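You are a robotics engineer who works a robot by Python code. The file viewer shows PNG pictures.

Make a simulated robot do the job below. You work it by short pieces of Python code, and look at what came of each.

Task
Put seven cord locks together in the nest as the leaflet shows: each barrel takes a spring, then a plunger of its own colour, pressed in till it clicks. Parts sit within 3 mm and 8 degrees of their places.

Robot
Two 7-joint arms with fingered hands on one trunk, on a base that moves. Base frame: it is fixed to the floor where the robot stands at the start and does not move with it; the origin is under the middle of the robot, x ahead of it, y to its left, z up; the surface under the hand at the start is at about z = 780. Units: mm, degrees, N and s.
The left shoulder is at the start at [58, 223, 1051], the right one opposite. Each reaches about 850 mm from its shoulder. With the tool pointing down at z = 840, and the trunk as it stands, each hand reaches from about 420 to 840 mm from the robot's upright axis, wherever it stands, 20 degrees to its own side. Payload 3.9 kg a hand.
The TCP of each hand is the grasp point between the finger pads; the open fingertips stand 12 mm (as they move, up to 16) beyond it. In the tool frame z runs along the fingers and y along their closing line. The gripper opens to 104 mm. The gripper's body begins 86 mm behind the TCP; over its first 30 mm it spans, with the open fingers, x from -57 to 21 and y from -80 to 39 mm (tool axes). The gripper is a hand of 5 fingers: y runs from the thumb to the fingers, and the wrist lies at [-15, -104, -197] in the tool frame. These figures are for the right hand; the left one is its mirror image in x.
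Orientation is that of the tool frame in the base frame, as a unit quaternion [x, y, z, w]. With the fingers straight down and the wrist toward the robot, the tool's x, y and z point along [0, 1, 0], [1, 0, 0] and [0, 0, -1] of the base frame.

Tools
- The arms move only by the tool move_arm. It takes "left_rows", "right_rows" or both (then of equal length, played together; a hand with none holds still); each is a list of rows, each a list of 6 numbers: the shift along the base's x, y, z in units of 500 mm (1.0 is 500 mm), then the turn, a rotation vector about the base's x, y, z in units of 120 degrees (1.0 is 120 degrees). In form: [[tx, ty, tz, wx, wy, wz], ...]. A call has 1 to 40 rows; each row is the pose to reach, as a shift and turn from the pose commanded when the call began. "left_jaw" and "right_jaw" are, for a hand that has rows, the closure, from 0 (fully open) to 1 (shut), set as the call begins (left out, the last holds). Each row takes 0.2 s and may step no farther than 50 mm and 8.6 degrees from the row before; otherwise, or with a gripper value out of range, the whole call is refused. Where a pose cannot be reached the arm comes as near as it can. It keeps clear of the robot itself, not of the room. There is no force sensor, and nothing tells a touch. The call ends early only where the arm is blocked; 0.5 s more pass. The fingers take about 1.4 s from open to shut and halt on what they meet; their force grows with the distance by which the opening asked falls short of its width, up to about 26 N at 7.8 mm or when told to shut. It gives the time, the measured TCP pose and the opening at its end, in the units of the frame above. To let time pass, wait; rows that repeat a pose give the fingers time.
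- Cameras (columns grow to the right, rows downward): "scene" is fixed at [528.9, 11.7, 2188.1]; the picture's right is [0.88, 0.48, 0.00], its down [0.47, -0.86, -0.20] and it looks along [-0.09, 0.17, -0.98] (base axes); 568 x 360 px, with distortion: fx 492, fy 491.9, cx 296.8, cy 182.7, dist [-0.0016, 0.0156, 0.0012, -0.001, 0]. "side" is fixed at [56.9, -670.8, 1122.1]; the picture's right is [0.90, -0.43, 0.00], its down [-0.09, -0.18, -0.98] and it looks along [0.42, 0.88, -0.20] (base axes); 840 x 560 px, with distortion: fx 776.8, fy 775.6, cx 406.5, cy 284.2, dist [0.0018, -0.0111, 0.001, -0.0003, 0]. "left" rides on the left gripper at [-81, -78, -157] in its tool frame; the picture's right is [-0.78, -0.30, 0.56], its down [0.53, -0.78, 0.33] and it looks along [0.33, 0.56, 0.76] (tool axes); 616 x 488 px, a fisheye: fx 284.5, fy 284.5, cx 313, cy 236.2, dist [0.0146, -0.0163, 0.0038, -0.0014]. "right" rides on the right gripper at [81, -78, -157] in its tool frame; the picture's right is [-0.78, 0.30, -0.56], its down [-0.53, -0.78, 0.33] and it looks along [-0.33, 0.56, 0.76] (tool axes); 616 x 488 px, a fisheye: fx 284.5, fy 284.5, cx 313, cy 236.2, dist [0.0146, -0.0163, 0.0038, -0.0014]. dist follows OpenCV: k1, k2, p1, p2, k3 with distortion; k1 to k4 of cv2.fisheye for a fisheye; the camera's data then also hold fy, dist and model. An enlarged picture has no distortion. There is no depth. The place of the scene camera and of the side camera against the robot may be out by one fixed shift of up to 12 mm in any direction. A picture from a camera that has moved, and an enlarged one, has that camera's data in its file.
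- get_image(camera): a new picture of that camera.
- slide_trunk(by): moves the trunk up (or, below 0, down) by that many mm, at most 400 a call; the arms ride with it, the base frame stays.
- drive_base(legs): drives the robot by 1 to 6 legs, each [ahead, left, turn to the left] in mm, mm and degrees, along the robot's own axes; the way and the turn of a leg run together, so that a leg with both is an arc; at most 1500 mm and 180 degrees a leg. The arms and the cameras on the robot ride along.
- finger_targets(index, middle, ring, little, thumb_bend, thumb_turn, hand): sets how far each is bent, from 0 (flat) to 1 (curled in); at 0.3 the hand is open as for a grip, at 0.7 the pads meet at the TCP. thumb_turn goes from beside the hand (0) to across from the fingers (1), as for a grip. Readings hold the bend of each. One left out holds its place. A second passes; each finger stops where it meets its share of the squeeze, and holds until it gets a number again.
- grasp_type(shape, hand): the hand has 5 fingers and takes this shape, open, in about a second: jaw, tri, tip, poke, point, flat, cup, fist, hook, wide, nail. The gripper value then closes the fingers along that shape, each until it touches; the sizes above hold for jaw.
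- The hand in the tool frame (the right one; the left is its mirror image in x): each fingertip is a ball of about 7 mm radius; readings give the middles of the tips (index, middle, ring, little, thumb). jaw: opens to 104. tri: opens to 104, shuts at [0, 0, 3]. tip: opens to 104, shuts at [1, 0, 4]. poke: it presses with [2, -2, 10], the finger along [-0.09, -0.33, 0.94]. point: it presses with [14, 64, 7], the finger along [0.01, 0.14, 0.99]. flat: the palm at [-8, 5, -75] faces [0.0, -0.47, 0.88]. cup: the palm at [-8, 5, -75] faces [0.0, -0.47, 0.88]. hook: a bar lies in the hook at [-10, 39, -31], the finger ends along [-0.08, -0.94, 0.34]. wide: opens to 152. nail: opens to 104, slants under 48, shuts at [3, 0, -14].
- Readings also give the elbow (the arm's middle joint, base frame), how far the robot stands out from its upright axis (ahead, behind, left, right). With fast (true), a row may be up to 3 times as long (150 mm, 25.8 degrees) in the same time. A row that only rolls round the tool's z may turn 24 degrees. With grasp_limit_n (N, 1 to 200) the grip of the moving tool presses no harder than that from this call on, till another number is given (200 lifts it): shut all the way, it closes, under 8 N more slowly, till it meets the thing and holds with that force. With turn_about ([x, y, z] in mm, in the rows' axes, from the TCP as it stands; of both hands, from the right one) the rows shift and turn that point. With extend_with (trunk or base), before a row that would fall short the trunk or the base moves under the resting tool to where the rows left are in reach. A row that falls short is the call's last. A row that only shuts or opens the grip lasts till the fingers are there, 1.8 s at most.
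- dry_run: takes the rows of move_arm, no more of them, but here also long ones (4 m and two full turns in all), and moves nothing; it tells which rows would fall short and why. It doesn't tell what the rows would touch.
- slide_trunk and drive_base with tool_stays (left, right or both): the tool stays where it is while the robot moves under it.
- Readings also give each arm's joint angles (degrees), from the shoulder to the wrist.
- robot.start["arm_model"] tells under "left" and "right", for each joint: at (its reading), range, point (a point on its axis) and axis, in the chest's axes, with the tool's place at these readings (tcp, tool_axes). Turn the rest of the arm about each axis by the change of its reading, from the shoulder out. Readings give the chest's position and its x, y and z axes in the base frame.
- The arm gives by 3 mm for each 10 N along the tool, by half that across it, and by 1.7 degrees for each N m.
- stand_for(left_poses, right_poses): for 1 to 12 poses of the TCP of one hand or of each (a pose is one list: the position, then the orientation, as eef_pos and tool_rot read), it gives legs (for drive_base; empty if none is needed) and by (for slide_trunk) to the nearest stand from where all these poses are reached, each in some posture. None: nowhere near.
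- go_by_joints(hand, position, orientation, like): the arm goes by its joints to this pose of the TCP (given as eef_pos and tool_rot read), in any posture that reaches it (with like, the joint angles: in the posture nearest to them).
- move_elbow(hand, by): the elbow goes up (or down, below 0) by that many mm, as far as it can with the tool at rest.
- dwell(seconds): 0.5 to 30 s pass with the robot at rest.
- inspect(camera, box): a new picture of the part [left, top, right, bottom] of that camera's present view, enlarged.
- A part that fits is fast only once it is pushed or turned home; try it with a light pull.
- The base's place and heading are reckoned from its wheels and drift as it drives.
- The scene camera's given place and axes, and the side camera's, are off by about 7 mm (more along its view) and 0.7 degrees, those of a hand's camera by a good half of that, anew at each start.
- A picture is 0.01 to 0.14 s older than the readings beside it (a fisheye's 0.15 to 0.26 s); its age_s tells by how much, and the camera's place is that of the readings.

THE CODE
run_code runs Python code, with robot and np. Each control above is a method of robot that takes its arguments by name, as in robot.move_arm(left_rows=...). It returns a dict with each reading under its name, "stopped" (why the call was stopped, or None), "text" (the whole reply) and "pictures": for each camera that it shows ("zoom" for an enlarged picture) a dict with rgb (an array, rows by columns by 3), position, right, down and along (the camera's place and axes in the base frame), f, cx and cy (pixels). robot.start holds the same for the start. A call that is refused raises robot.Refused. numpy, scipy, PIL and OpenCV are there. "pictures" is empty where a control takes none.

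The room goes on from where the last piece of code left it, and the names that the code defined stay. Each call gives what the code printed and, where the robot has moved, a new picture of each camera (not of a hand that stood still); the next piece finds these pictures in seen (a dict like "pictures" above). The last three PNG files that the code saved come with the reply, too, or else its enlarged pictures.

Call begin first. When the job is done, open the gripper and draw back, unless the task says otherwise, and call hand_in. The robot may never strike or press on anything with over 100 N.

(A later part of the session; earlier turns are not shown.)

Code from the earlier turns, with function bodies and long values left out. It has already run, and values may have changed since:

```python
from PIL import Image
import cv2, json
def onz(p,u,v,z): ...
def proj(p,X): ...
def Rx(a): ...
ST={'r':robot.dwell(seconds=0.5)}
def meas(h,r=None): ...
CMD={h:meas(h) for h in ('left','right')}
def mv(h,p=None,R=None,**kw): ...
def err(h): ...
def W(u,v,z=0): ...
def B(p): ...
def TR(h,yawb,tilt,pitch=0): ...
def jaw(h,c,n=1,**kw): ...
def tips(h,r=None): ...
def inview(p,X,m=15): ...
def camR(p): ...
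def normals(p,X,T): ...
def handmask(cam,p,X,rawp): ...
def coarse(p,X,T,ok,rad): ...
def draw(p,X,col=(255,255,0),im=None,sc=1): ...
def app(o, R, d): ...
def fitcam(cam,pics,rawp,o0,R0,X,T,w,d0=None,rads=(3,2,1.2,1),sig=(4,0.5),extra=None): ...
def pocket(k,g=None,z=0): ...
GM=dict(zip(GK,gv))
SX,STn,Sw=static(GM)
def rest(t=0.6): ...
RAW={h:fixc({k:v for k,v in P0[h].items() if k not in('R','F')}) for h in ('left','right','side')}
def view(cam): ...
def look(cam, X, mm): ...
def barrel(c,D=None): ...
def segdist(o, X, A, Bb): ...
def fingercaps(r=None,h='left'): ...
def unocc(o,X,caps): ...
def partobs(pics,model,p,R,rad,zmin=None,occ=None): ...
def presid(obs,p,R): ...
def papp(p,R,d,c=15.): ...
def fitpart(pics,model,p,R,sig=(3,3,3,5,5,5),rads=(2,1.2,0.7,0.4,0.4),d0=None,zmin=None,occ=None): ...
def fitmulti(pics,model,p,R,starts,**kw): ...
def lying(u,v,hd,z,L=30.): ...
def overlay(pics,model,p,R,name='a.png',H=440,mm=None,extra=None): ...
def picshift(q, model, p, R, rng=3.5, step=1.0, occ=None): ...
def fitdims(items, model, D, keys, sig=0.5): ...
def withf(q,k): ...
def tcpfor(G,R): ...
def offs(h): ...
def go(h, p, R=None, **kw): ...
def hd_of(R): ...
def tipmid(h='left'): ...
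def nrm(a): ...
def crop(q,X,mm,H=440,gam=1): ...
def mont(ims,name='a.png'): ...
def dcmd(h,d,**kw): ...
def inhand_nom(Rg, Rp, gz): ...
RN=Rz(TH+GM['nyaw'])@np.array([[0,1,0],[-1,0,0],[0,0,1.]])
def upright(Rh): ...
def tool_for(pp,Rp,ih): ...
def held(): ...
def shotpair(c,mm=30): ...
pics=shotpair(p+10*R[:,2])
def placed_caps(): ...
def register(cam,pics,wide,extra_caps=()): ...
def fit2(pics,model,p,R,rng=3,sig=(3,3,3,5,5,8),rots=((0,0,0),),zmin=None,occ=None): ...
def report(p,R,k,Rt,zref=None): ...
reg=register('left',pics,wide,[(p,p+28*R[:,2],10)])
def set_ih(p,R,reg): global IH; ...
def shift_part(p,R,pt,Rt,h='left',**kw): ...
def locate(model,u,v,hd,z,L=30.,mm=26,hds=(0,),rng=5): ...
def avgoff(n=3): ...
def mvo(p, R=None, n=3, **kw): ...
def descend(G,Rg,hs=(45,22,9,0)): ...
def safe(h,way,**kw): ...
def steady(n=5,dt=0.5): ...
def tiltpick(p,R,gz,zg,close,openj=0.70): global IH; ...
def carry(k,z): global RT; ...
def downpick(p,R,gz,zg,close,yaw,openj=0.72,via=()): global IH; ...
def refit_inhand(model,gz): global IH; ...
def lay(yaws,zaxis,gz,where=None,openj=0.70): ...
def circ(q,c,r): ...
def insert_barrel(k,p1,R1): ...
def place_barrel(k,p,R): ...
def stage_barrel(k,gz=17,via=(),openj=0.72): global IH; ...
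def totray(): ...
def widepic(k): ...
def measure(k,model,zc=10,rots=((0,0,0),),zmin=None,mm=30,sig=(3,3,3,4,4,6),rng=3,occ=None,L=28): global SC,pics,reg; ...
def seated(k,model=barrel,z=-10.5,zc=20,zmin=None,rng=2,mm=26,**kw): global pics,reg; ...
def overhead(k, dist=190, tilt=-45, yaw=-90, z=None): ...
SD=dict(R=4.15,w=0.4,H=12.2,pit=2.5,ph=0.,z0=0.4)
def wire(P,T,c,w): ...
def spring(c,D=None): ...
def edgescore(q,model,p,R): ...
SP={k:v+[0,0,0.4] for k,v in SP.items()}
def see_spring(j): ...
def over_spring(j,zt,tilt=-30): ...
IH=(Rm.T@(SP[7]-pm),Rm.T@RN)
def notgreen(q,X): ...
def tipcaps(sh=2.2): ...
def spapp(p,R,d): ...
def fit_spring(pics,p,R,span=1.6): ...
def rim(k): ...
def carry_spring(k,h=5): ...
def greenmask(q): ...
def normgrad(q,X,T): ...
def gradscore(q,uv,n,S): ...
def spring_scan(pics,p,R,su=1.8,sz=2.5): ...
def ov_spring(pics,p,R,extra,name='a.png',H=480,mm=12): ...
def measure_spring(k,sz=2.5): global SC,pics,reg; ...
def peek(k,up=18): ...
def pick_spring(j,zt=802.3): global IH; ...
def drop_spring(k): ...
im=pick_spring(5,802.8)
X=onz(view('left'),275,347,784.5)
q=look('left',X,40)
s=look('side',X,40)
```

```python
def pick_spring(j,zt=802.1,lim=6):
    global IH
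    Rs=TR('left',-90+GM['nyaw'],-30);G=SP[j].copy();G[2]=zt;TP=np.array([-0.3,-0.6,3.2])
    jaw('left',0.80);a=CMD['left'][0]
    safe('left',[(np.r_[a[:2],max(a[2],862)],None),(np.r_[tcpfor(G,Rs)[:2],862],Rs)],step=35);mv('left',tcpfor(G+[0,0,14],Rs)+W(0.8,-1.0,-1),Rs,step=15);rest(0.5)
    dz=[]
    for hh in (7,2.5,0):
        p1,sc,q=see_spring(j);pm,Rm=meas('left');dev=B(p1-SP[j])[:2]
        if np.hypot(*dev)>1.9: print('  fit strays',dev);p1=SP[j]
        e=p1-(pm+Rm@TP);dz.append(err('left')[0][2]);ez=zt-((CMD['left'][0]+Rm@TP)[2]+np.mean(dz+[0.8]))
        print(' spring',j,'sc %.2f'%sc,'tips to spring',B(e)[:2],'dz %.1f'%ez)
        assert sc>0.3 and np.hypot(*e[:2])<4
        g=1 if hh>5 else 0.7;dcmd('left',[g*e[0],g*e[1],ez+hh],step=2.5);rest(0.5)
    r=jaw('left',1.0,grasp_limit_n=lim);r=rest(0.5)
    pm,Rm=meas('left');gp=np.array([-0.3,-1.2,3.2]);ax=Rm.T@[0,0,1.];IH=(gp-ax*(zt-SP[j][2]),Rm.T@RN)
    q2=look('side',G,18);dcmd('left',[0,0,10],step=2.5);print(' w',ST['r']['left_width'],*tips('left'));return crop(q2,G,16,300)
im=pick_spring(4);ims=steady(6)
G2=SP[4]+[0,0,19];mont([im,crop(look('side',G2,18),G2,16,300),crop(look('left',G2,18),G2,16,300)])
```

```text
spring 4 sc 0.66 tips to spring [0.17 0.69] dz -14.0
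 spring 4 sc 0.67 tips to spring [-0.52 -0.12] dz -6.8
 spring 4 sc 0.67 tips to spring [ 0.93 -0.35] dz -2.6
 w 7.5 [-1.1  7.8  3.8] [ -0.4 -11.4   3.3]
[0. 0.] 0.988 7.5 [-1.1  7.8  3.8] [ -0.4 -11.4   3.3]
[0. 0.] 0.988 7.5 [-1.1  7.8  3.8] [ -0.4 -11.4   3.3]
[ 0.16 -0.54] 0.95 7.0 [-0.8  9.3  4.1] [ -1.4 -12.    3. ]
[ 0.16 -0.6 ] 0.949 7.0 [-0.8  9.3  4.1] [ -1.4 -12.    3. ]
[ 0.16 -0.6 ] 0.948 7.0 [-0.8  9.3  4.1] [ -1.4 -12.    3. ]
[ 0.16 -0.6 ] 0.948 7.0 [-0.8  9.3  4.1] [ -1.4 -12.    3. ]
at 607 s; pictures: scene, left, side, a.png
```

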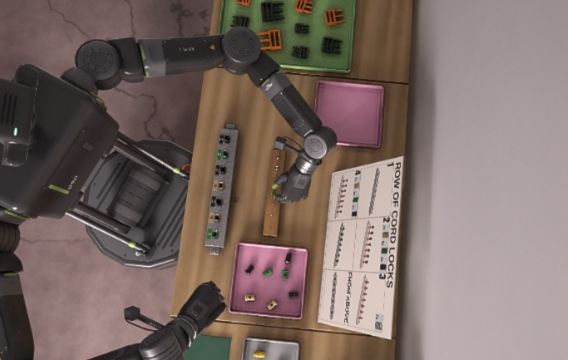

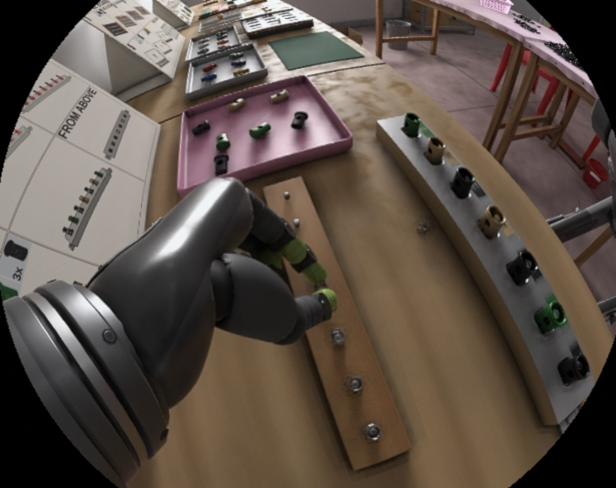

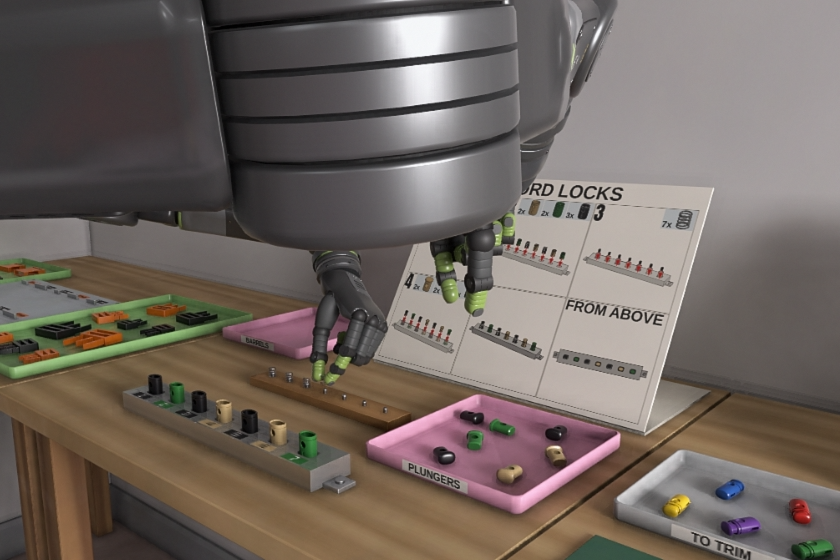

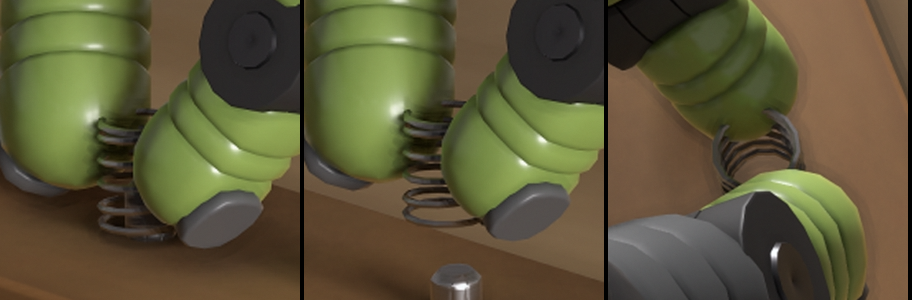

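```python
drop_spring(4)
```

```text
sc [0.74 0.64 0.85 0.83] inhand d [-0.4 -0.9 -0.2] w 7.0 | bottom-rim [-1.28  0.57  5.92]
sc [0.69 0.66 0.85 0.57] inhand d [ 0.  -2.1  1.4] w 6.7 | bottom-rim [1.18 2.   0.48]
sc [0.65 0.58 0.79 0.65] inhand d [ 0.6  1.1 -1. ] w 6.7 | bottom-rim [-0.72 -1.54  1.95]
sc [0.67 0.67 0.65 0.55] inhand d [-0.5 -1.7  1.2] w 6.7 | bottom-rim [0.76 2.05 0.05]
Traceback (most recent call last):
  File "code73", line 2, in <module>
    drop_spring(4)
    ~~~~~~~~~~~^^^
  File "code69", line 23, in drop_spring
    else: raise RuntimeError('not aligned')
          ^^^^^^^^^^^^^^^^^^^^^^^^^^^^^^^^^
RuntimeError: not aligned
at 615 s; pictures: scene, left, side, a.png
```

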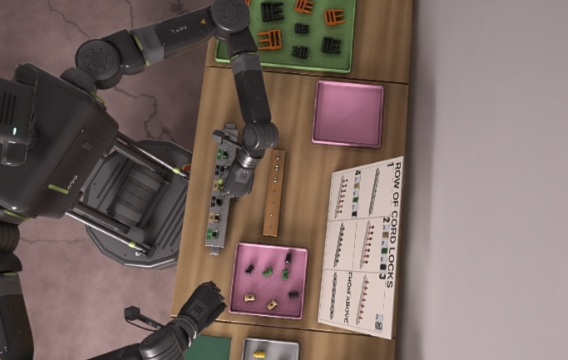

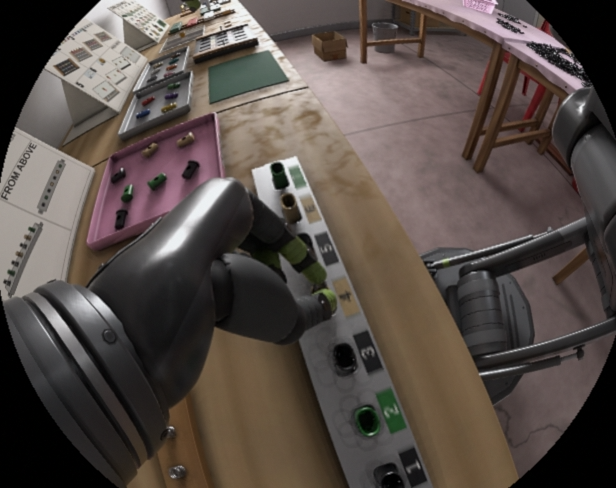

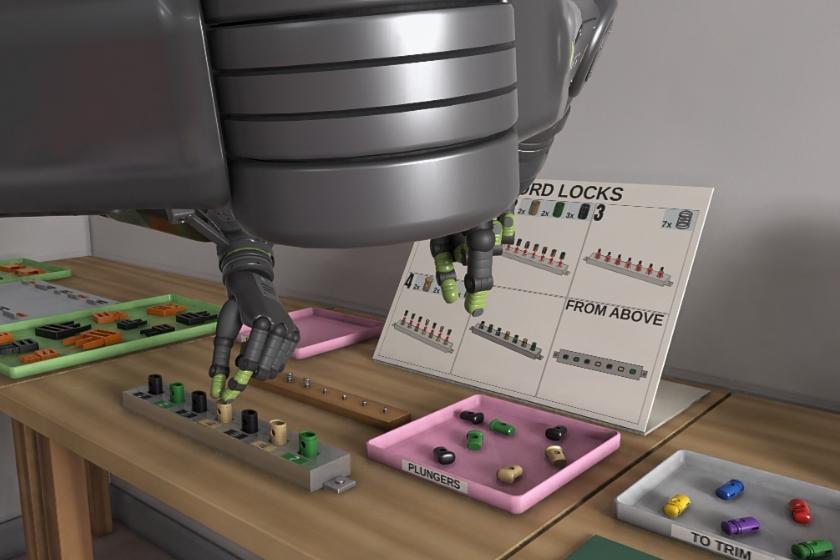

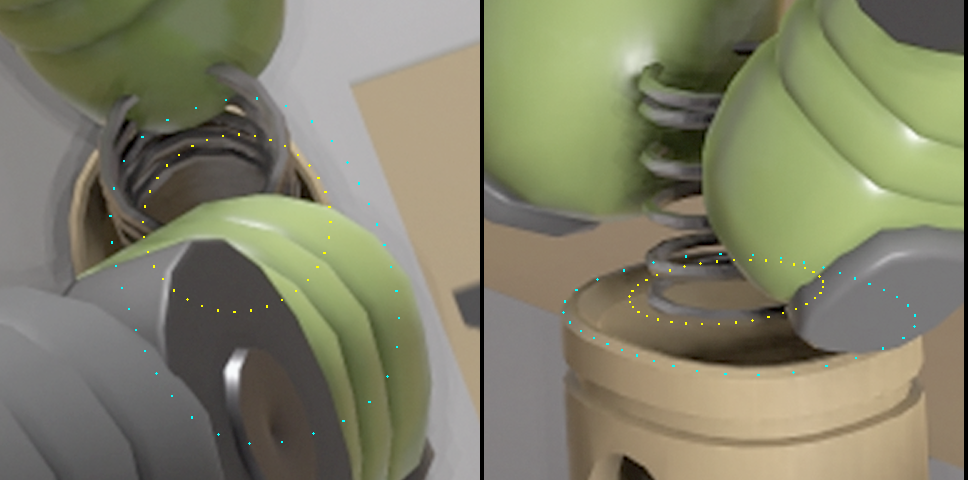

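```python
print(B(reg[0][:3]),reg[0][3:],reg[1:],'err',B(err('left')[0]),err('left')[1])
def register(cam,pics,wide,extra_caps=(),verbose=False):
    caps=fingercaps()+placed_caps()+list(extra_caps);caps=[(a,b,r+1.5) for a,b,r in caps]
    o,R=wide['position'],camR(wide);best=None;ex=lambda p,X:unocc(p['position'],X,caps)
    ok=inview(wide,SX,6)&ex(wide,SX)&handmask(cam,wide,SX,RAW[cam]);k=wide['f']/np.linalg.norm(o-pocket(4));sh=coarse(wide,SX,STn,ok,np.ceil(3.5*k))
    c=SX[ok].mean(0);J=np.c_[(proj(wide,c+W(1,0))-proj(wide,c))[0],(proj(wide,c+W(0,1))-proj(wide,c))[0]];a=-np.linalg.solve(J,sh)
    guess=-B(err('left')[0])+[-0.7,1.1,0.9]
    for d0 in (np.r_[a,0],[0,0,0],guess,guess+[0,1,0],guess-[0,1,0]):
        d,sc,r=fitcam(cam,[wide],RAW[cam],o,R,SX,STn,Sw,d0=np.r_[W(*d0),0,0,0],rads=(1.2,0.8,0.6,0.5),sig=(0.9,0.08),extra=ex)
        if verbose: print(np.array(d0),B(d[:3]),round(sc),len(r))
        if best is None or sc>best[1]: best=(d,sc,r)
    d=best[0];o2,R2=app(o,R,d)
    for q in list(pics)+[wide]:
        if q['cam']==cam: q['position']=o2;q['R']=R2
    return d,len(best[2]),float(np.median(abs(best[2])))
wide=widepic(4);rg=register('left',[],wide,verbose=True);print(rg);draw(wide,SX).save('a.png')
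```

```text
[ 0.5  -0.54 -0.35] [ 0.02 -0.    0.04] (74, 0.2584340440853934) err [0.31 1.44 1.85] [ 0.09 -0.18  0.1 ]
[-1.42 -0.44  0.  ] [-1.23 -0.57 -0.33] 471 110
[0 0 0] [ 0.53 -0.56 -0.37] 245 70
[-1.01 -0.34 -0.95] [-1.23 -0.57 -0.33] 471 110
[-1.01  0.66 -0.95] [-1.18 -0.1   0.02] 445 104
[-1.01 -1.34 -0.95] [-1.23 -0.57 -0.33] 471 110
(array([-0.9 , -1.01, -0.33,  0.03,  0.05,  0.02]), 110, 0.09221304535339855)
at 615 s; pictures: a.png
```

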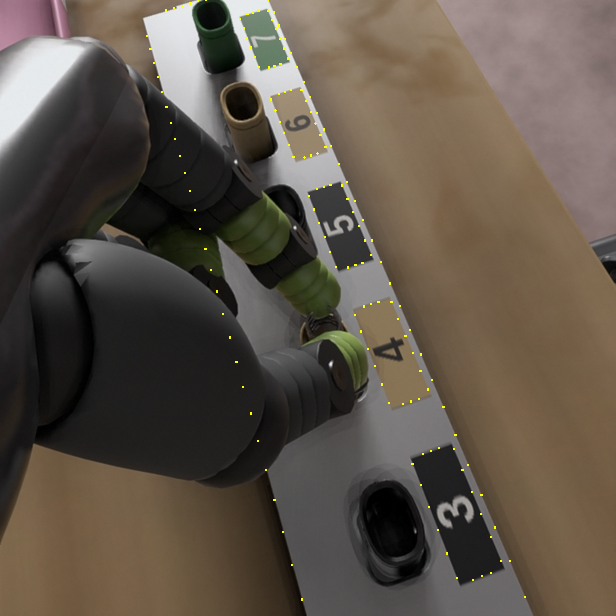

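```python
def finish_spring(k,p1):
    tgt=np.array([-0.25,-0.1]);e=B(p1-pocket(k,z=19.7))
    for h in (1.6,1.0,0.8):
        if e[2]<2.3 and np.hypot(*(e[:2]-tgt))<0.8: break
        d=np.r_[tgt-e[:2],h-e[2]];dcmd('left',W(*d),step=2);p1,R1=measure_spring(k,sz=1.3);e=B(p1-pocket(k,z=19.7));assert SC[0]>0.6
    assert np.hypot(*(e[:2]-tgt))<0.8
    dcmd('left',W(*(0.8*(tgt-e[:2])),-0.5));dcmd('left',[0,0,-1.8-e[2]+0.5],step=1.3);p1,R1=measure_spring(k,sz=1.3);e=B(p1-pocket(k,z=19.7));im=np.array(Image.open('a.png').resize((726,360)))
    assert abs(e[0]-tgt[0])<0.8 and abs(e[1]-tgt[1])<1.0 and e[2]<-0.8,e
    jaw('left',0.84);rest(0.5);dcmd('left',[0,0,10],step=5);mont([im]+peek(k))
def drop_spring(k):
    carry_spring(k,5.5);p1,R1=measure_spring(k);e=B(p1-pocket(k,z=19.7));assert np.hypot(*e[:2])<2.8 and SC[0]>0.6
    finish_spring(k,p1)
set_ih(pocket(4,z=19.7+0.4),RN,rg)
p1,R1=measure_spring(4,sz=1.3);finish_spring(4,p1)
```

```text
sc [0.67 0.67 0.8  0.79] inhand d [-0.8  1.5 -0.3] w 6.7 | bottom-rim [-0.57 -1.58  1.08]
sc [0.68 0.67 0.93 0.7 ] inhand d [-0.1 -1.4 -0.5] w 6.7 | bottom-rim [-0.8   0.95  1.49]
sc [0.72 0.69 0.86 0.8 ] inhand d [ 0.5 -0.7  0.6] w 6.7 | bottom-rim [ 0.36  0.42 -0.39]
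sc [0.68 0.67 0.94 0.83] inhand d [ 0.7  0.6 -0.5] w 6.7 | bottom-rim [ 1.11 -0.38  1.04]
Traceback (most recent call last):
  File "code75", line 15, in <module>
    p1,R1=measure_spring(4,sz=1.3);finish_spring(4,p1)
                                   ~~~~~~~~~~~~~^^^^^^
  File "code75", line 7, in finish_spring
    assert np.hypot(*(e[:2]-tgt))<0.8
           ^^^^^^^^^^^^^^^^^^^^^^^^^^
AssertionError
at 620 s; pictures: scene, side, a.png
```

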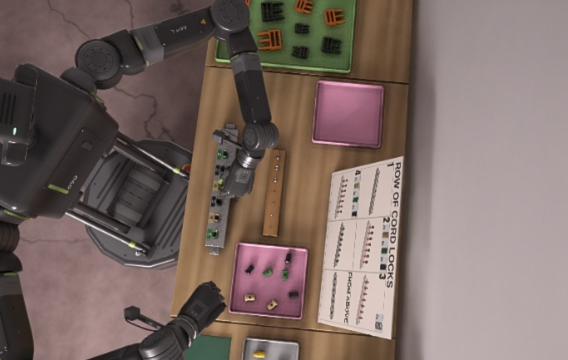

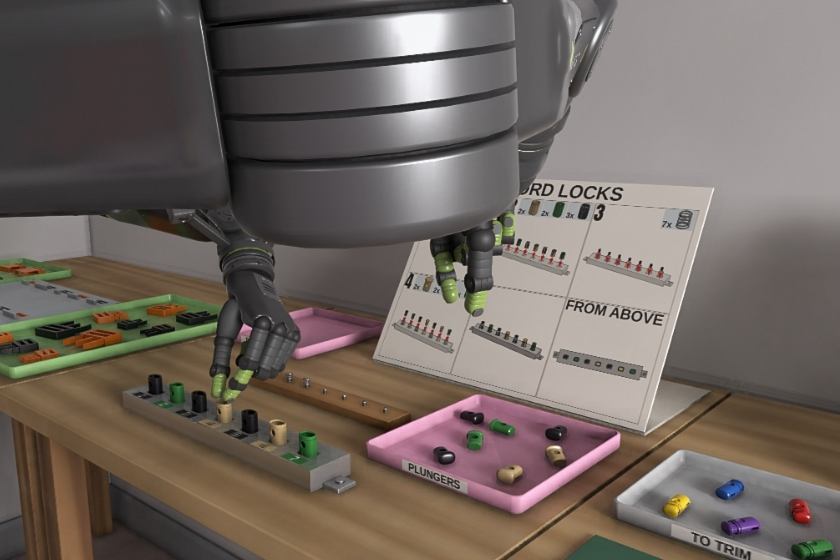

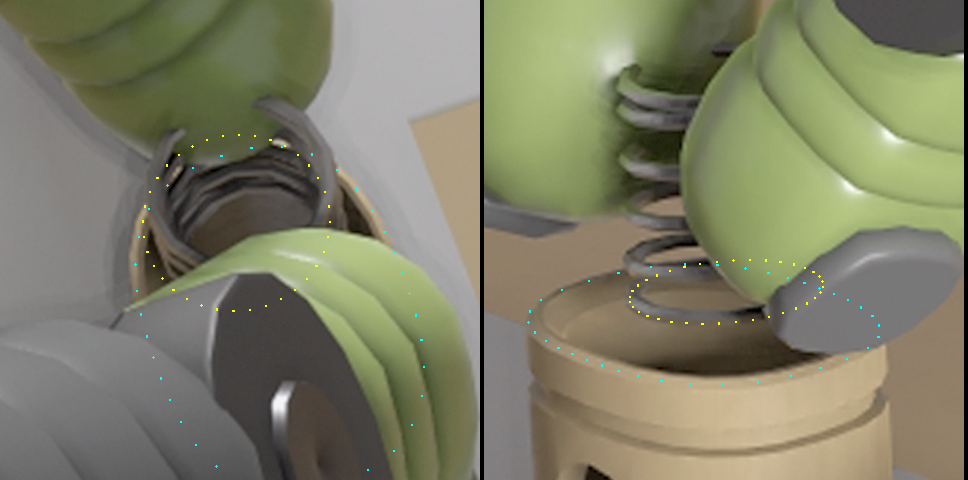

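```python
def spring_scan(pics,p,R,su=1.8,sz=2.5):
    ql,q=pics;c=p+6*R[:,2];d=c-q['position'];d/=np.linalg.norm(d);e1=np.cross([0,0,-1],d);e1/=np.linalg.norm(e1);e2=np.array([0,0,1.])
    J=np.c_[(proj(q,c+e1)-proj(q,c))[0],(proj(q,c+e2)-proj(q,c))[0]];A=np.stack(np.meshgrid(np.arange(-su,su+.01,.1),np.arange(-sz,sz+.01,.1),indexing='ij'),-1).reshape(-1,2);SCs=[]
    for ph in range(0,360,30):
        Xl,Tl=spring(R.T@(q['position']-p),dict(SD,ph=ph));X0=Xl@R.T+p;k=((X0-c)@e1<-0.5)&((Xl[:,2]<10.5)|((X0-c)@d<0));uv,n,L=normals(q,X0[k],Tl[k]@R.T)
        SCs.append(gradscore(q,uv,n,A@J.T))
    SCs=np.array(SCs);sc=SCs.max(0);i=sc.argmax();s1,s2=sc[i],sc[np.linalg.norm(A-A[i],axis=1)>0.9].max();p=p+A[i,0]*e1+A[i,1]*e2
    U=RN[:,1];X=[];T=[]
    for sg in (-1,1):
        for an in np.radians([-12,0,12,24,36]):
            for r in (SD['R']+SD['w'],SD['R']-SD['w']):
                X.append(p+R[:,2]*(SD['H']-.2)+r*(sg*np.cos(an)*U+np.sin(an)*RN[:,0]));T.append(-sg*np.sin(an)*U+np.cos(an)*RN[:,0])
    X=np.array(X);T=np.array(T);uv,n,L=normals(ql,X,T);ts=np.arange(-2.5,2.51,.1);S=np.array([(proj(ql,X.mean(0)+t*d)-proj(ql,X.mean(0)))[0] for t in ts])
    sl=gradscore(ql,uv,n,S);j=sl.argmax();l2=sl[abs(ts-ts[j])>0.9].max()
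    return p+ts[j]*d,np.array([s1,s2,sl[j],l2,30*SCs[:,i].argmax()])
pp,s=spring_scan(pics,p1,RN);print(B(pp-pocket(4,z=19.7)),s);set_ih(pp,RN,reg)
dcmd('left',W(-0.3,0.7,-0.5));dcmd('left',[0,0,-2.3],step=1.2);p1,R1=measure_spring(4,sz=1.3)
```

```text
[ 0.52 -0.72  1.43] [  0.83   0.77   0.81   0.78 270.  ]
sc [  0.85   0.78   0.82   0.76 270.  ] inhand d [0.2 0.2 0.1] w 6.7 | bottom-rim [-0.3   0.23 -1.4 ]
at 622 s; pictures: scene, side, a.png
```

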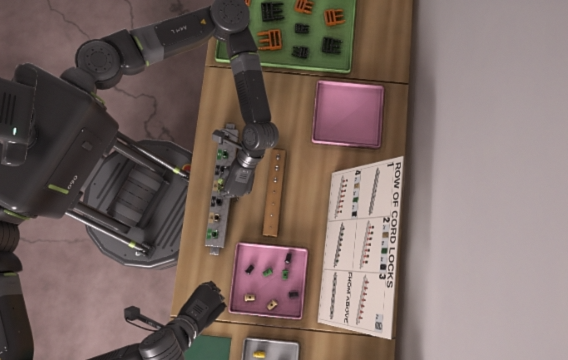

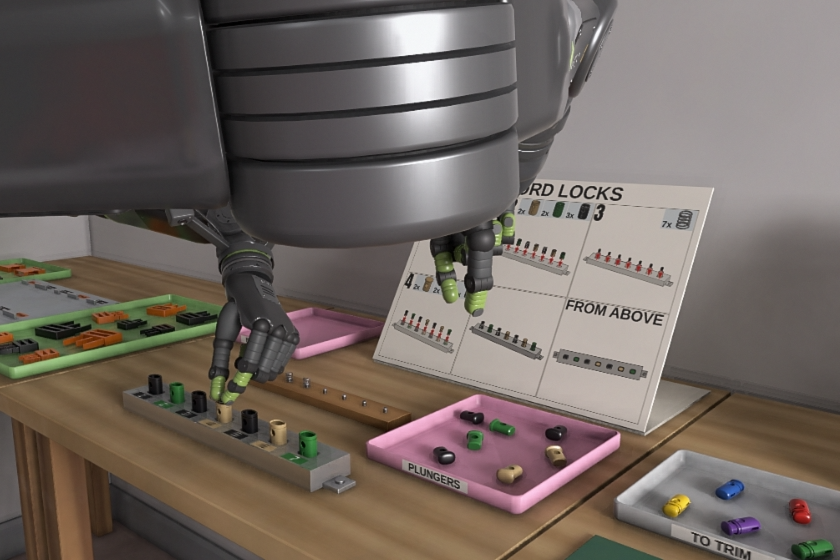

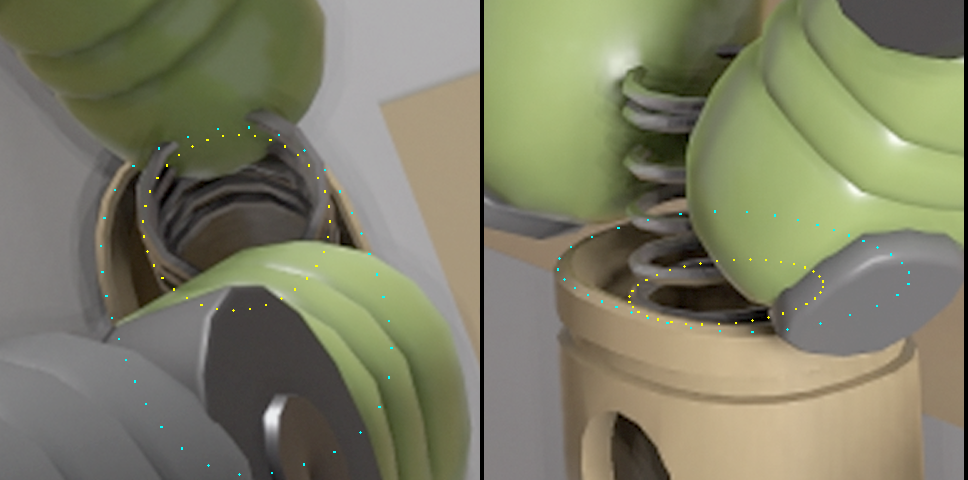

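```python
jaw('left',0.84);rest(0.5);dcmd('left',[0,0,10],step=5);mont(peek(4),'b.png')
im=pick_spring(3,802.2);drop_spring(3)
```

```text
spring 3 sc 0.69 tips to spring [ 1.09 -0.75] dz -13.8
 spring 3 sc 0.65 tips to spring [-0.72  0.77] dz -6.9
 spring 3 sc 0.65 tips to spring [ 0.38 -0.54] dz -2.9
 w 0.0 [-0.8  5.4  4.8] [-0.4 -7.2  3.7]
sc [ 0.47  0.44  0.62  0.55 90.  ] inhand d [-1.  -1.8 -1.7] w 0.0 | bottom-rim [-0.12  1.74  7.52]
Traceback (most recent call last):
  File "code77", line 3, in <module>
    im=pick_spring(3,802.2);drop_spring(3)
                            ~~~~~~~~~~~^^^
  File "code75", line 12, in drop_spring
    carry_spring(k,5.5);p1,R1=measure_spring(k);e=B(p1-pocket(k,z=19.7));assert np.hypot(*e[:2])<2.8 and SC[0]>0.6
                                                                                ^^^^^^^^^^^^^^^^^^^^^^^^^^^^^^^^^^
AssertionError
at 641 s; pictures: scene, left, side, b.png, a.png
```

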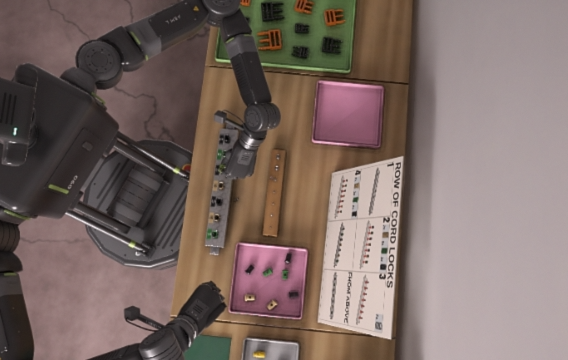

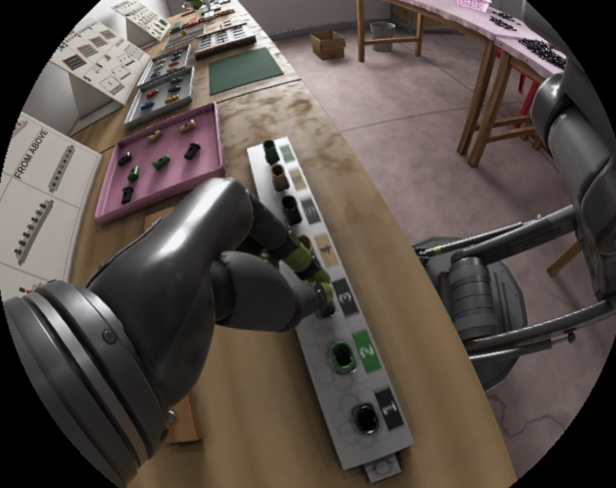

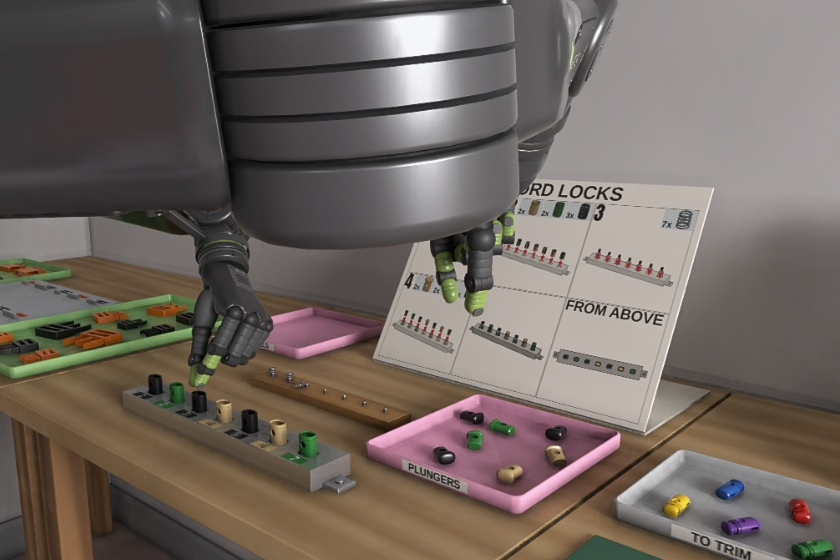

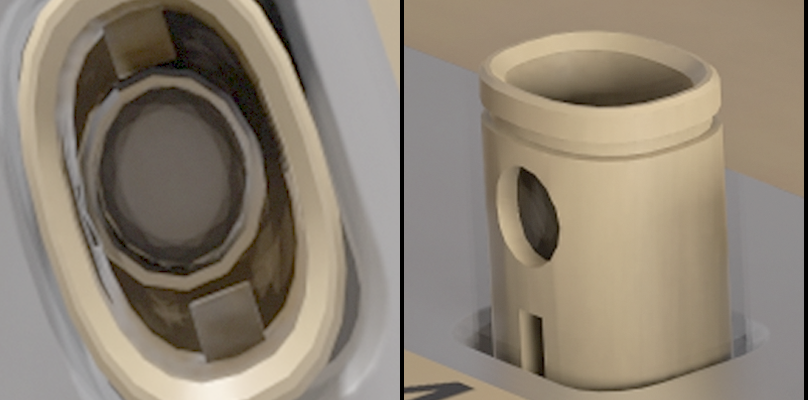

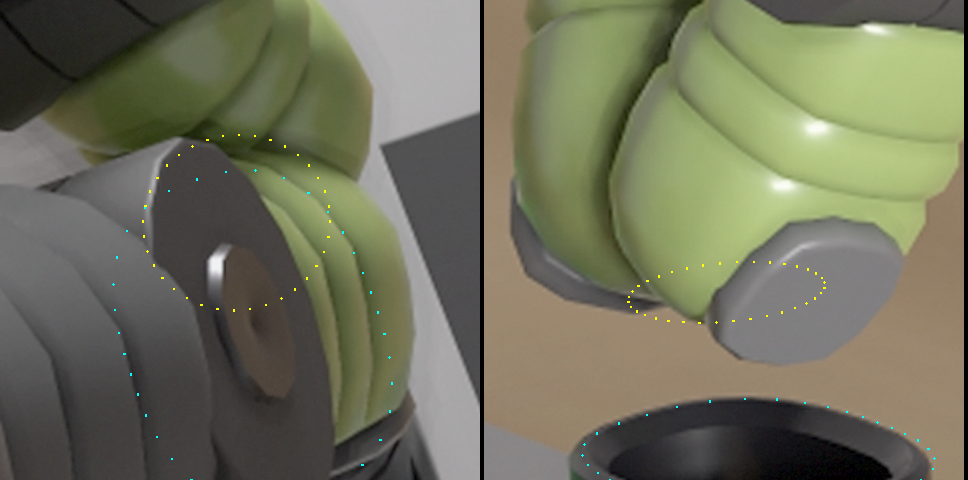

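```python
jaw('left',0.8);safe('left',[(CMD['left'][0]+[0,0,35],None),(W(450,50,865),TR('left',-90,-15))]);rest()
X=W(420,85,797);q=look('left',X,45);s=look('side',X,35);mont([cv2.resize(im,(450,450),interpolation=cv2.INTER_CUBIC),crop(q,X,42,450),crop(s,X,33,450)])
```

```text
at 644 s; pictures: scene, left, side, a.png
```

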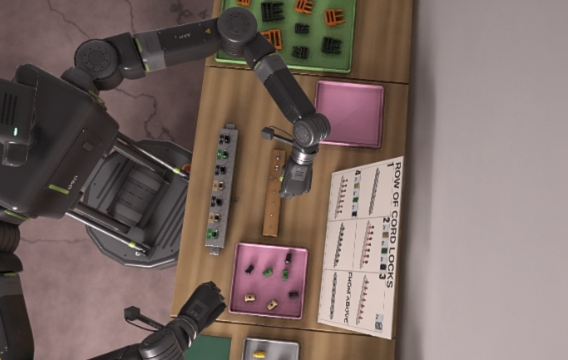

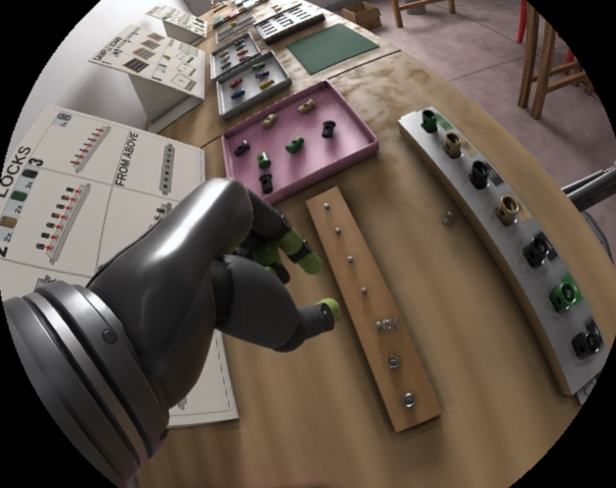

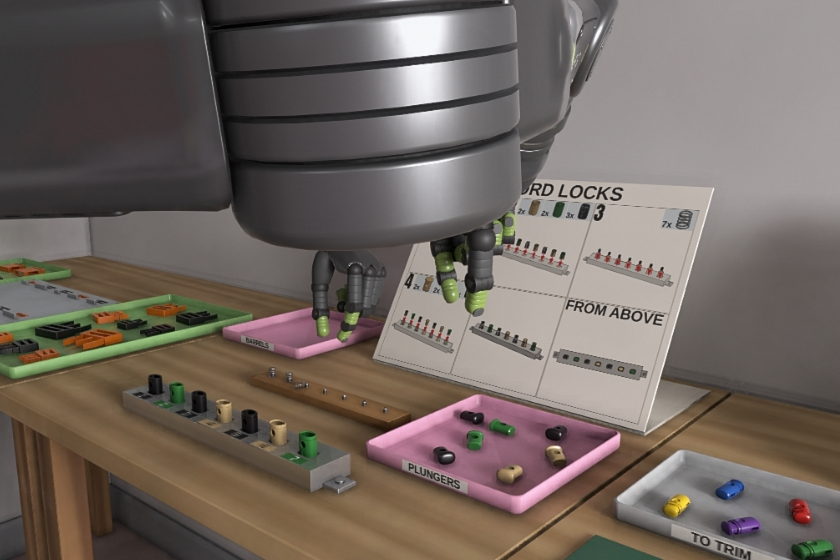

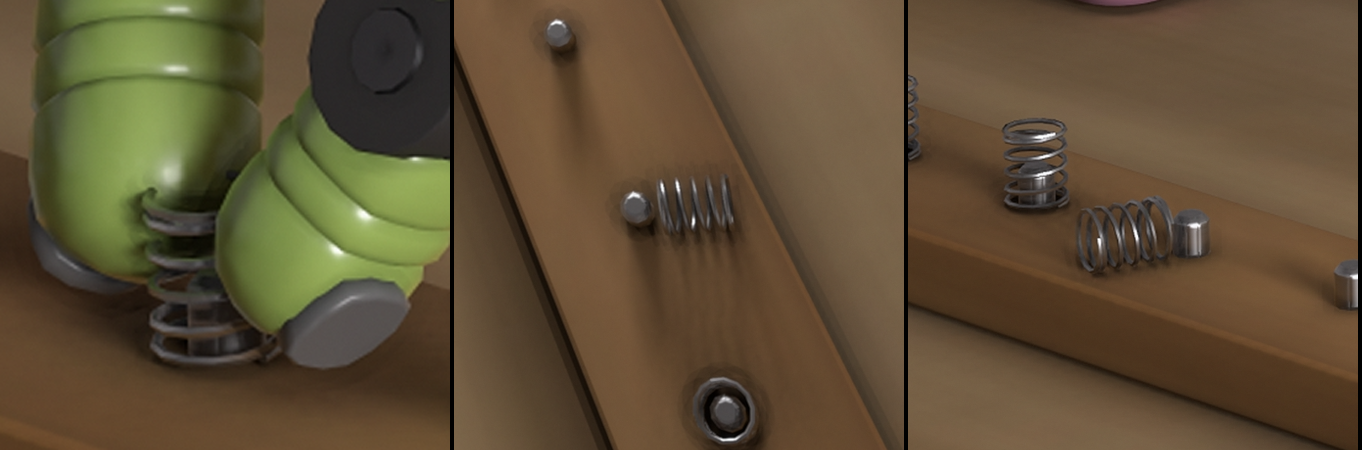

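```python
im=pick_spring(2,800.6);r=rest(1.5);print(r['left_width'],*tips('left'))
G2=SP[2]+[0,0,19];mont([cv2.resize(im,(400,400),interpolation=cv2.INTER_CUBIC),crop(look('side',G2,18),G2,16,400),crop(look('left',G2,18),G2,16,400)])
```

```text
spring 2 sc 0.69 tips to spring [ 0.43 -0.34] dz -13.7
 spring 2 sc 0.68 tips to spring [ 0.56 -0.01] dz -7.0
 spring 2 sc 0.73 tips to spring [ 0.1  -0.39] dz -2.7
 w 3.8 [-1.1  8.2  4. ] [  0.4 -11.    2.6]
3.2 [-1.1  8.2  4. ] [ -0.7 -10.8   3.4]
at 656 s; pictures: scene, left, side, a.png
```

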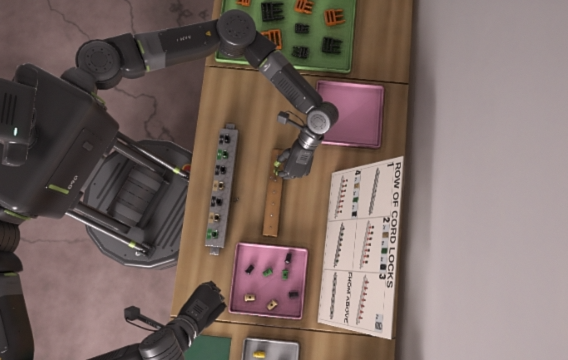

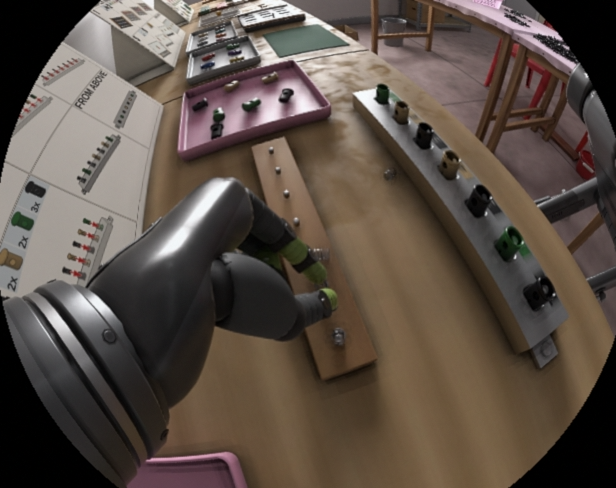

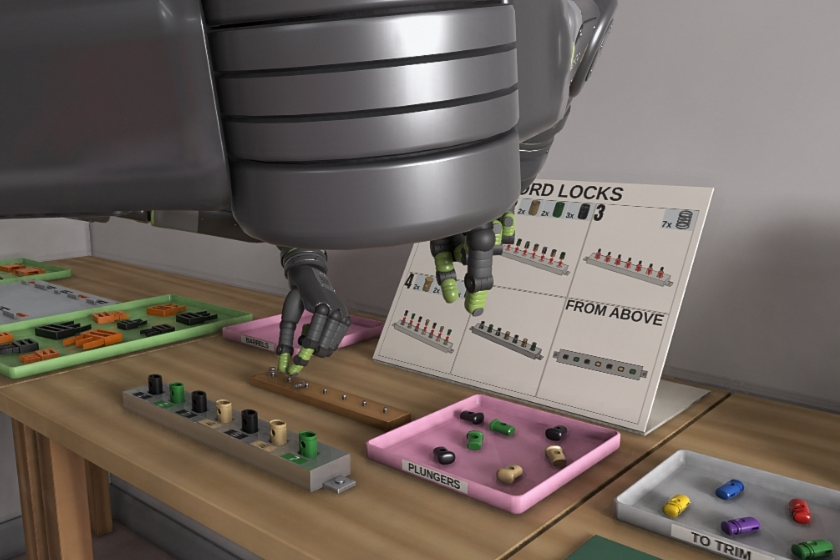

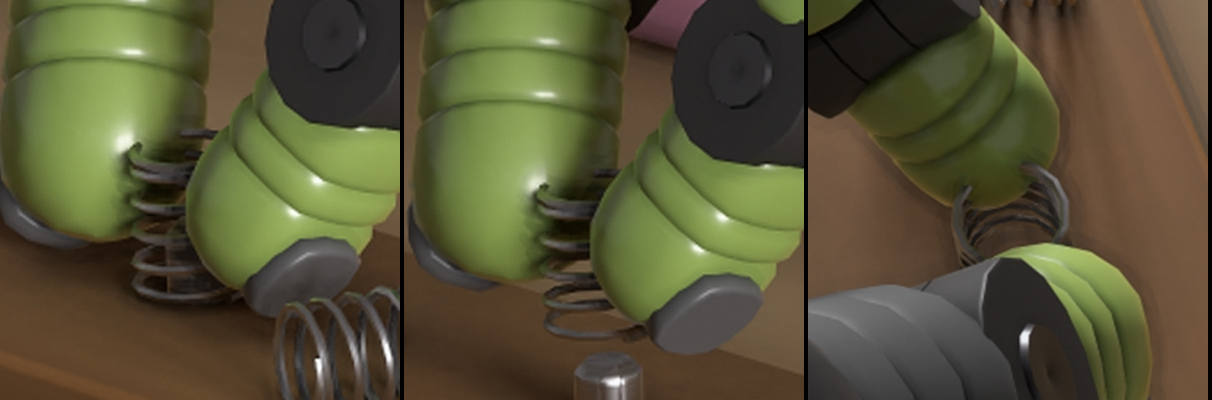

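```python
IH=(IH[0]+IH[1][:,2]*-1.3,IH[1]);drop_spring(2)
```

```text
sc [  0.85   0.78   0.85   0.77 270.  ] inhand d [-0.6 -0.7  0.5] w 3.2 | bottom-rim [-0.89  0.69  4.91]
sc [0.85 0.82 0.83 0.81 0.  ] inhand d [-0.2 -0.8 -0.4] w 3.2 | bottom-rim [-0.51  0.63  2.81]
sc [  0.9    0.86   0.82   0.76 180.  ] inhand d [0.5 0.2 1.1] w 3.2 | bottom-rim [-0.6  -0.5  -0.56]
sc [  0.86   0.8    0.81   0.76 270.  ] inhand d [-0.3  0.7 -0.9] w 3.2 | bottom-rim [-0.6   0.03 -0.83]
at 669 s; pictures: scene, left, side, a.png
```

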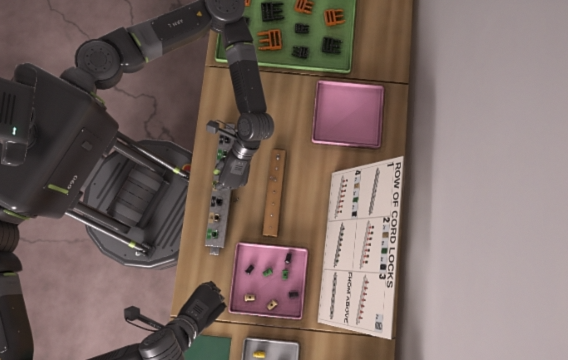

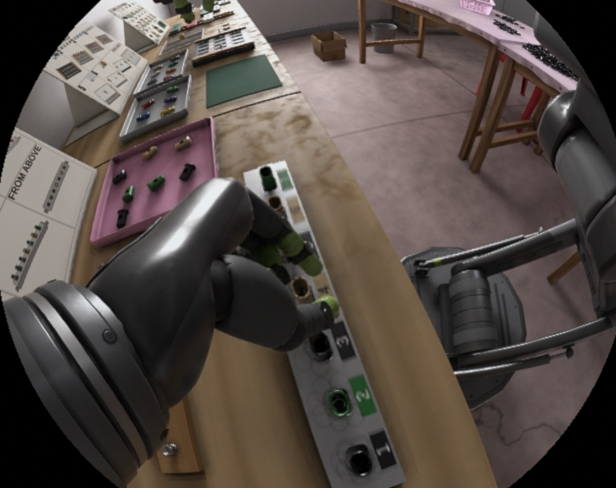

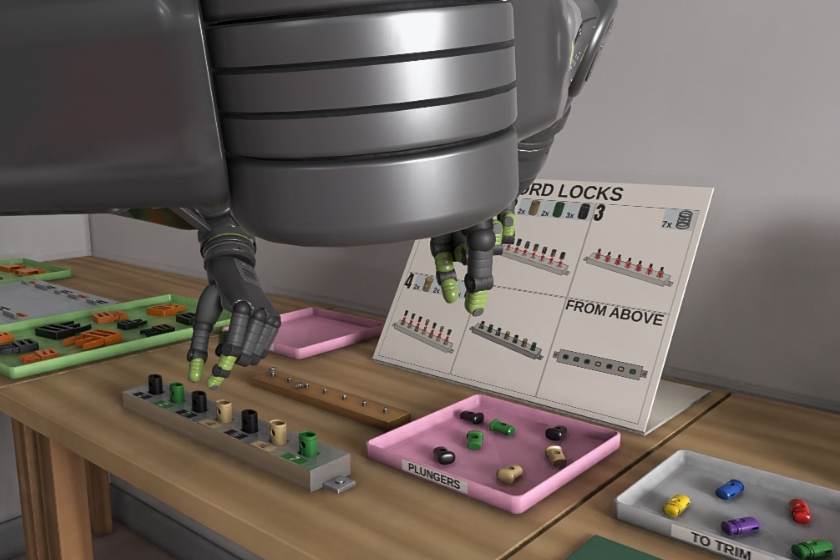

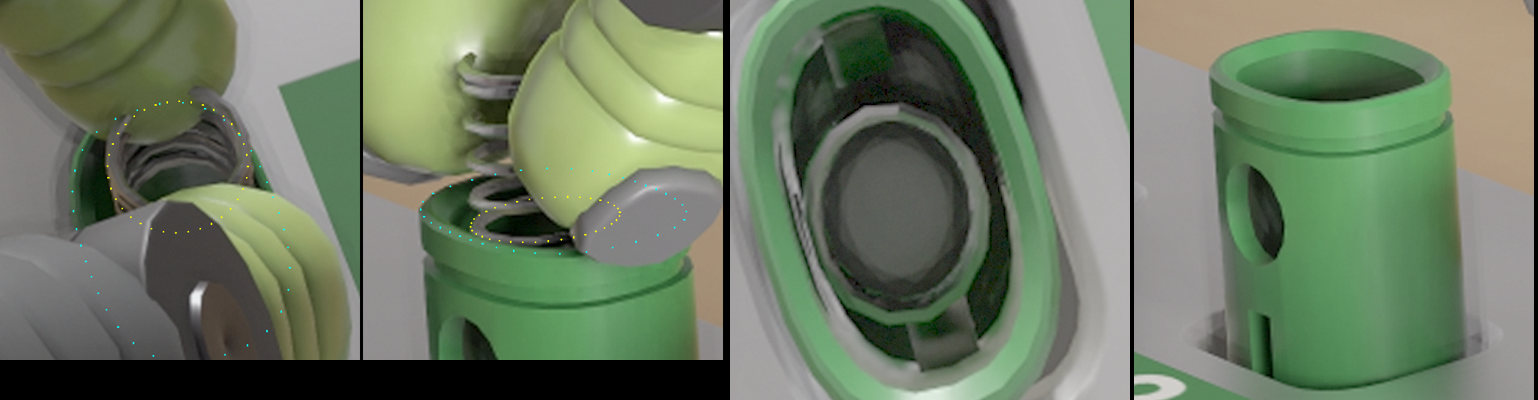

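```python
PH=[240,270]
def spring_scan(pics,p,R,su=1.8,sz=2.5):
    ql,q=pics;c=p+6*R[:,2];d=c-q['position'];d/=np.linalg.norm(d);e1=np.cross([0,0,-1],d);e1/=np.linalg.norm(e1);e2=np.array([0,0,1.])
    J=np.c_[(proj(q,c+e1)-proj(q,c))[0],(proj(q,c+e2)-proj(q,c))[0]];A=np.stack(np.meshgrid(np.arange(-su,su+.01,.1),np.arange(-sz,sz+.01,.1),indexing='ij'),-1).reshape(-1,2);SCs=[]
    for ph in PH:
        Xl,Tl=spring(R.T@(q['position']-p),dict(SD,ph=ph));X0=Xl@R.T+p;k=((X0-c)@e1<-0.5)&((Xl[:,2]<10.5)|((X0-c)@d<0));uv,n,L=normals(q,X0[k],Tl[k]@R.T)
        SCs.append(gradscore(q,uv,n,A@J.T))
    SCs=np.array(SCs);sc=SCs.max(0);i=sc.argmax();s1,s2=sc[i],sc[np.linalg.norm(A-A[i],axis=1)>0.9].max();p=p+A[i,0]*e1+A[i,1]*e2
    U=RN[:,1];X=[];T=[]
    for sg in (-1,1):
        for an in np.radians([-12,0,12,24,36]):
            for r in (SD['R']+SD['w'],SD['R']-SD['w']):
                X.append(p+R[:,2]*(SD['H']-.2)+r*(sg*np.cos(an)*U+np.sin(an)*RN[:,0]));T.append(-sg*np.sin(an)*U+np.cos(an)*RN[:,0])
    X=np.array(X);T=np.array(T);uv,n,L=normals(ql,X,T);ts=np.arange(-2.5,2.51,.1);S=np.array([(proj(ql,X.mean(0)+t*d)-proj(ql,X.mean(0)))[0] for t in ts])
    sl=gradscore(ql,uv,n,S);j=sl.argmax();l2=sl[abs(ts-ts[j])>0.9].max()
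    return p+ts[j]*d,np.array([s1,s2,sl[j],l2,PH[SCs[:,i].argmax()]])
def finish_spring(k,p1,dip=1.4):
    tgt=np.array([-0.2,-0.1]);e=B(p1-pocket(k,z=19.7))
    for h in (1.6,1.0,0.8):
        if e[2]<2.3 and np.hypot(*(e[:2]-tgt))<0.8: break
        d=np.r_[tgt-e[:2],h-e[2]];dcmd('left',W(*d),step=2);p1,R1=measure_spring(k,sz=1.3);e=B(p1-pocket(k,z=19.7));assert SC[0]>0.65
    assert np.hypot(*(e[:2]-tgt))<0.8
    dcmd('left',W(*(0.8*(tgt-e[:2])),-0.5));dcmd('left',[0,0,-dip-e[2]+0.5],step=1.3);p1,R1=measure_spring(k,sz=1.3);e=B(p1-pocket(k,z=19.7));im=np.array(Image.open('a.png').resize((726,360)))
    assert abs(e[0]-tgt[0])<0.8 and abs(e[1]-tgt[1])<1.0 and e[2]<-0.6,e
    jaw('left',0.84);rest(0.5);dcmd('left',[0,0,10],step=5);mont([im]+peek(k))
im=pick_spring(1,800.6);r=rest(1.5);a,b=tips('left');print(r['left_width'],a,b)
G2=SP[1]+[0,0,19];mont([cv2.resize(im,(300,300)),crop(look('side',G2,18),G2,16,300),crop(look('left',G2,18),G2,16,300)],'b.png')
assert a[1]-b[1]>17
IH=(IH[0]+IH[1][:,2]*-1.3,IH[1]);drop_spring(1)
```

```text
spring 1 sc 0.68 tips to spring [0.32 0.21] dz -13.5
 spring 1 sc 0.67 tips to spring [0.39 0.19] dz -6.7
 spring 1 sc 0.71 tips to spring [0.42 0.04] dz -2.4
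 w 3.6 [-1.2  7.8  4. ] [ -1.8 -12.6   3. ]
3.6 [-1.2  7.8  4. ] [ -1.8 -12.6   3. ]
sc [  0.86   0.73   0.87   0.74 270.  ] inhand d [-0.4 -1.6 -0.2] w 2.9 | bottom-rim [-0.5   1.61  5.84]
sc [  0.86   0.76   0.88   0.76 270.  ] inhand d [ 0.1 -0.4  0.4] w 2.9 | bottom-rim [-0.12  0.68  2.16]
sc [  0.83   0.77   0.9    0.87 270.  ] inhand d [-0.5  0.8 -0.2] w 2.9 | bottom-rim [-0.92 -0.68 -1.29]
at 693 s; pictures: scene, left, side, b.png, a.png
```

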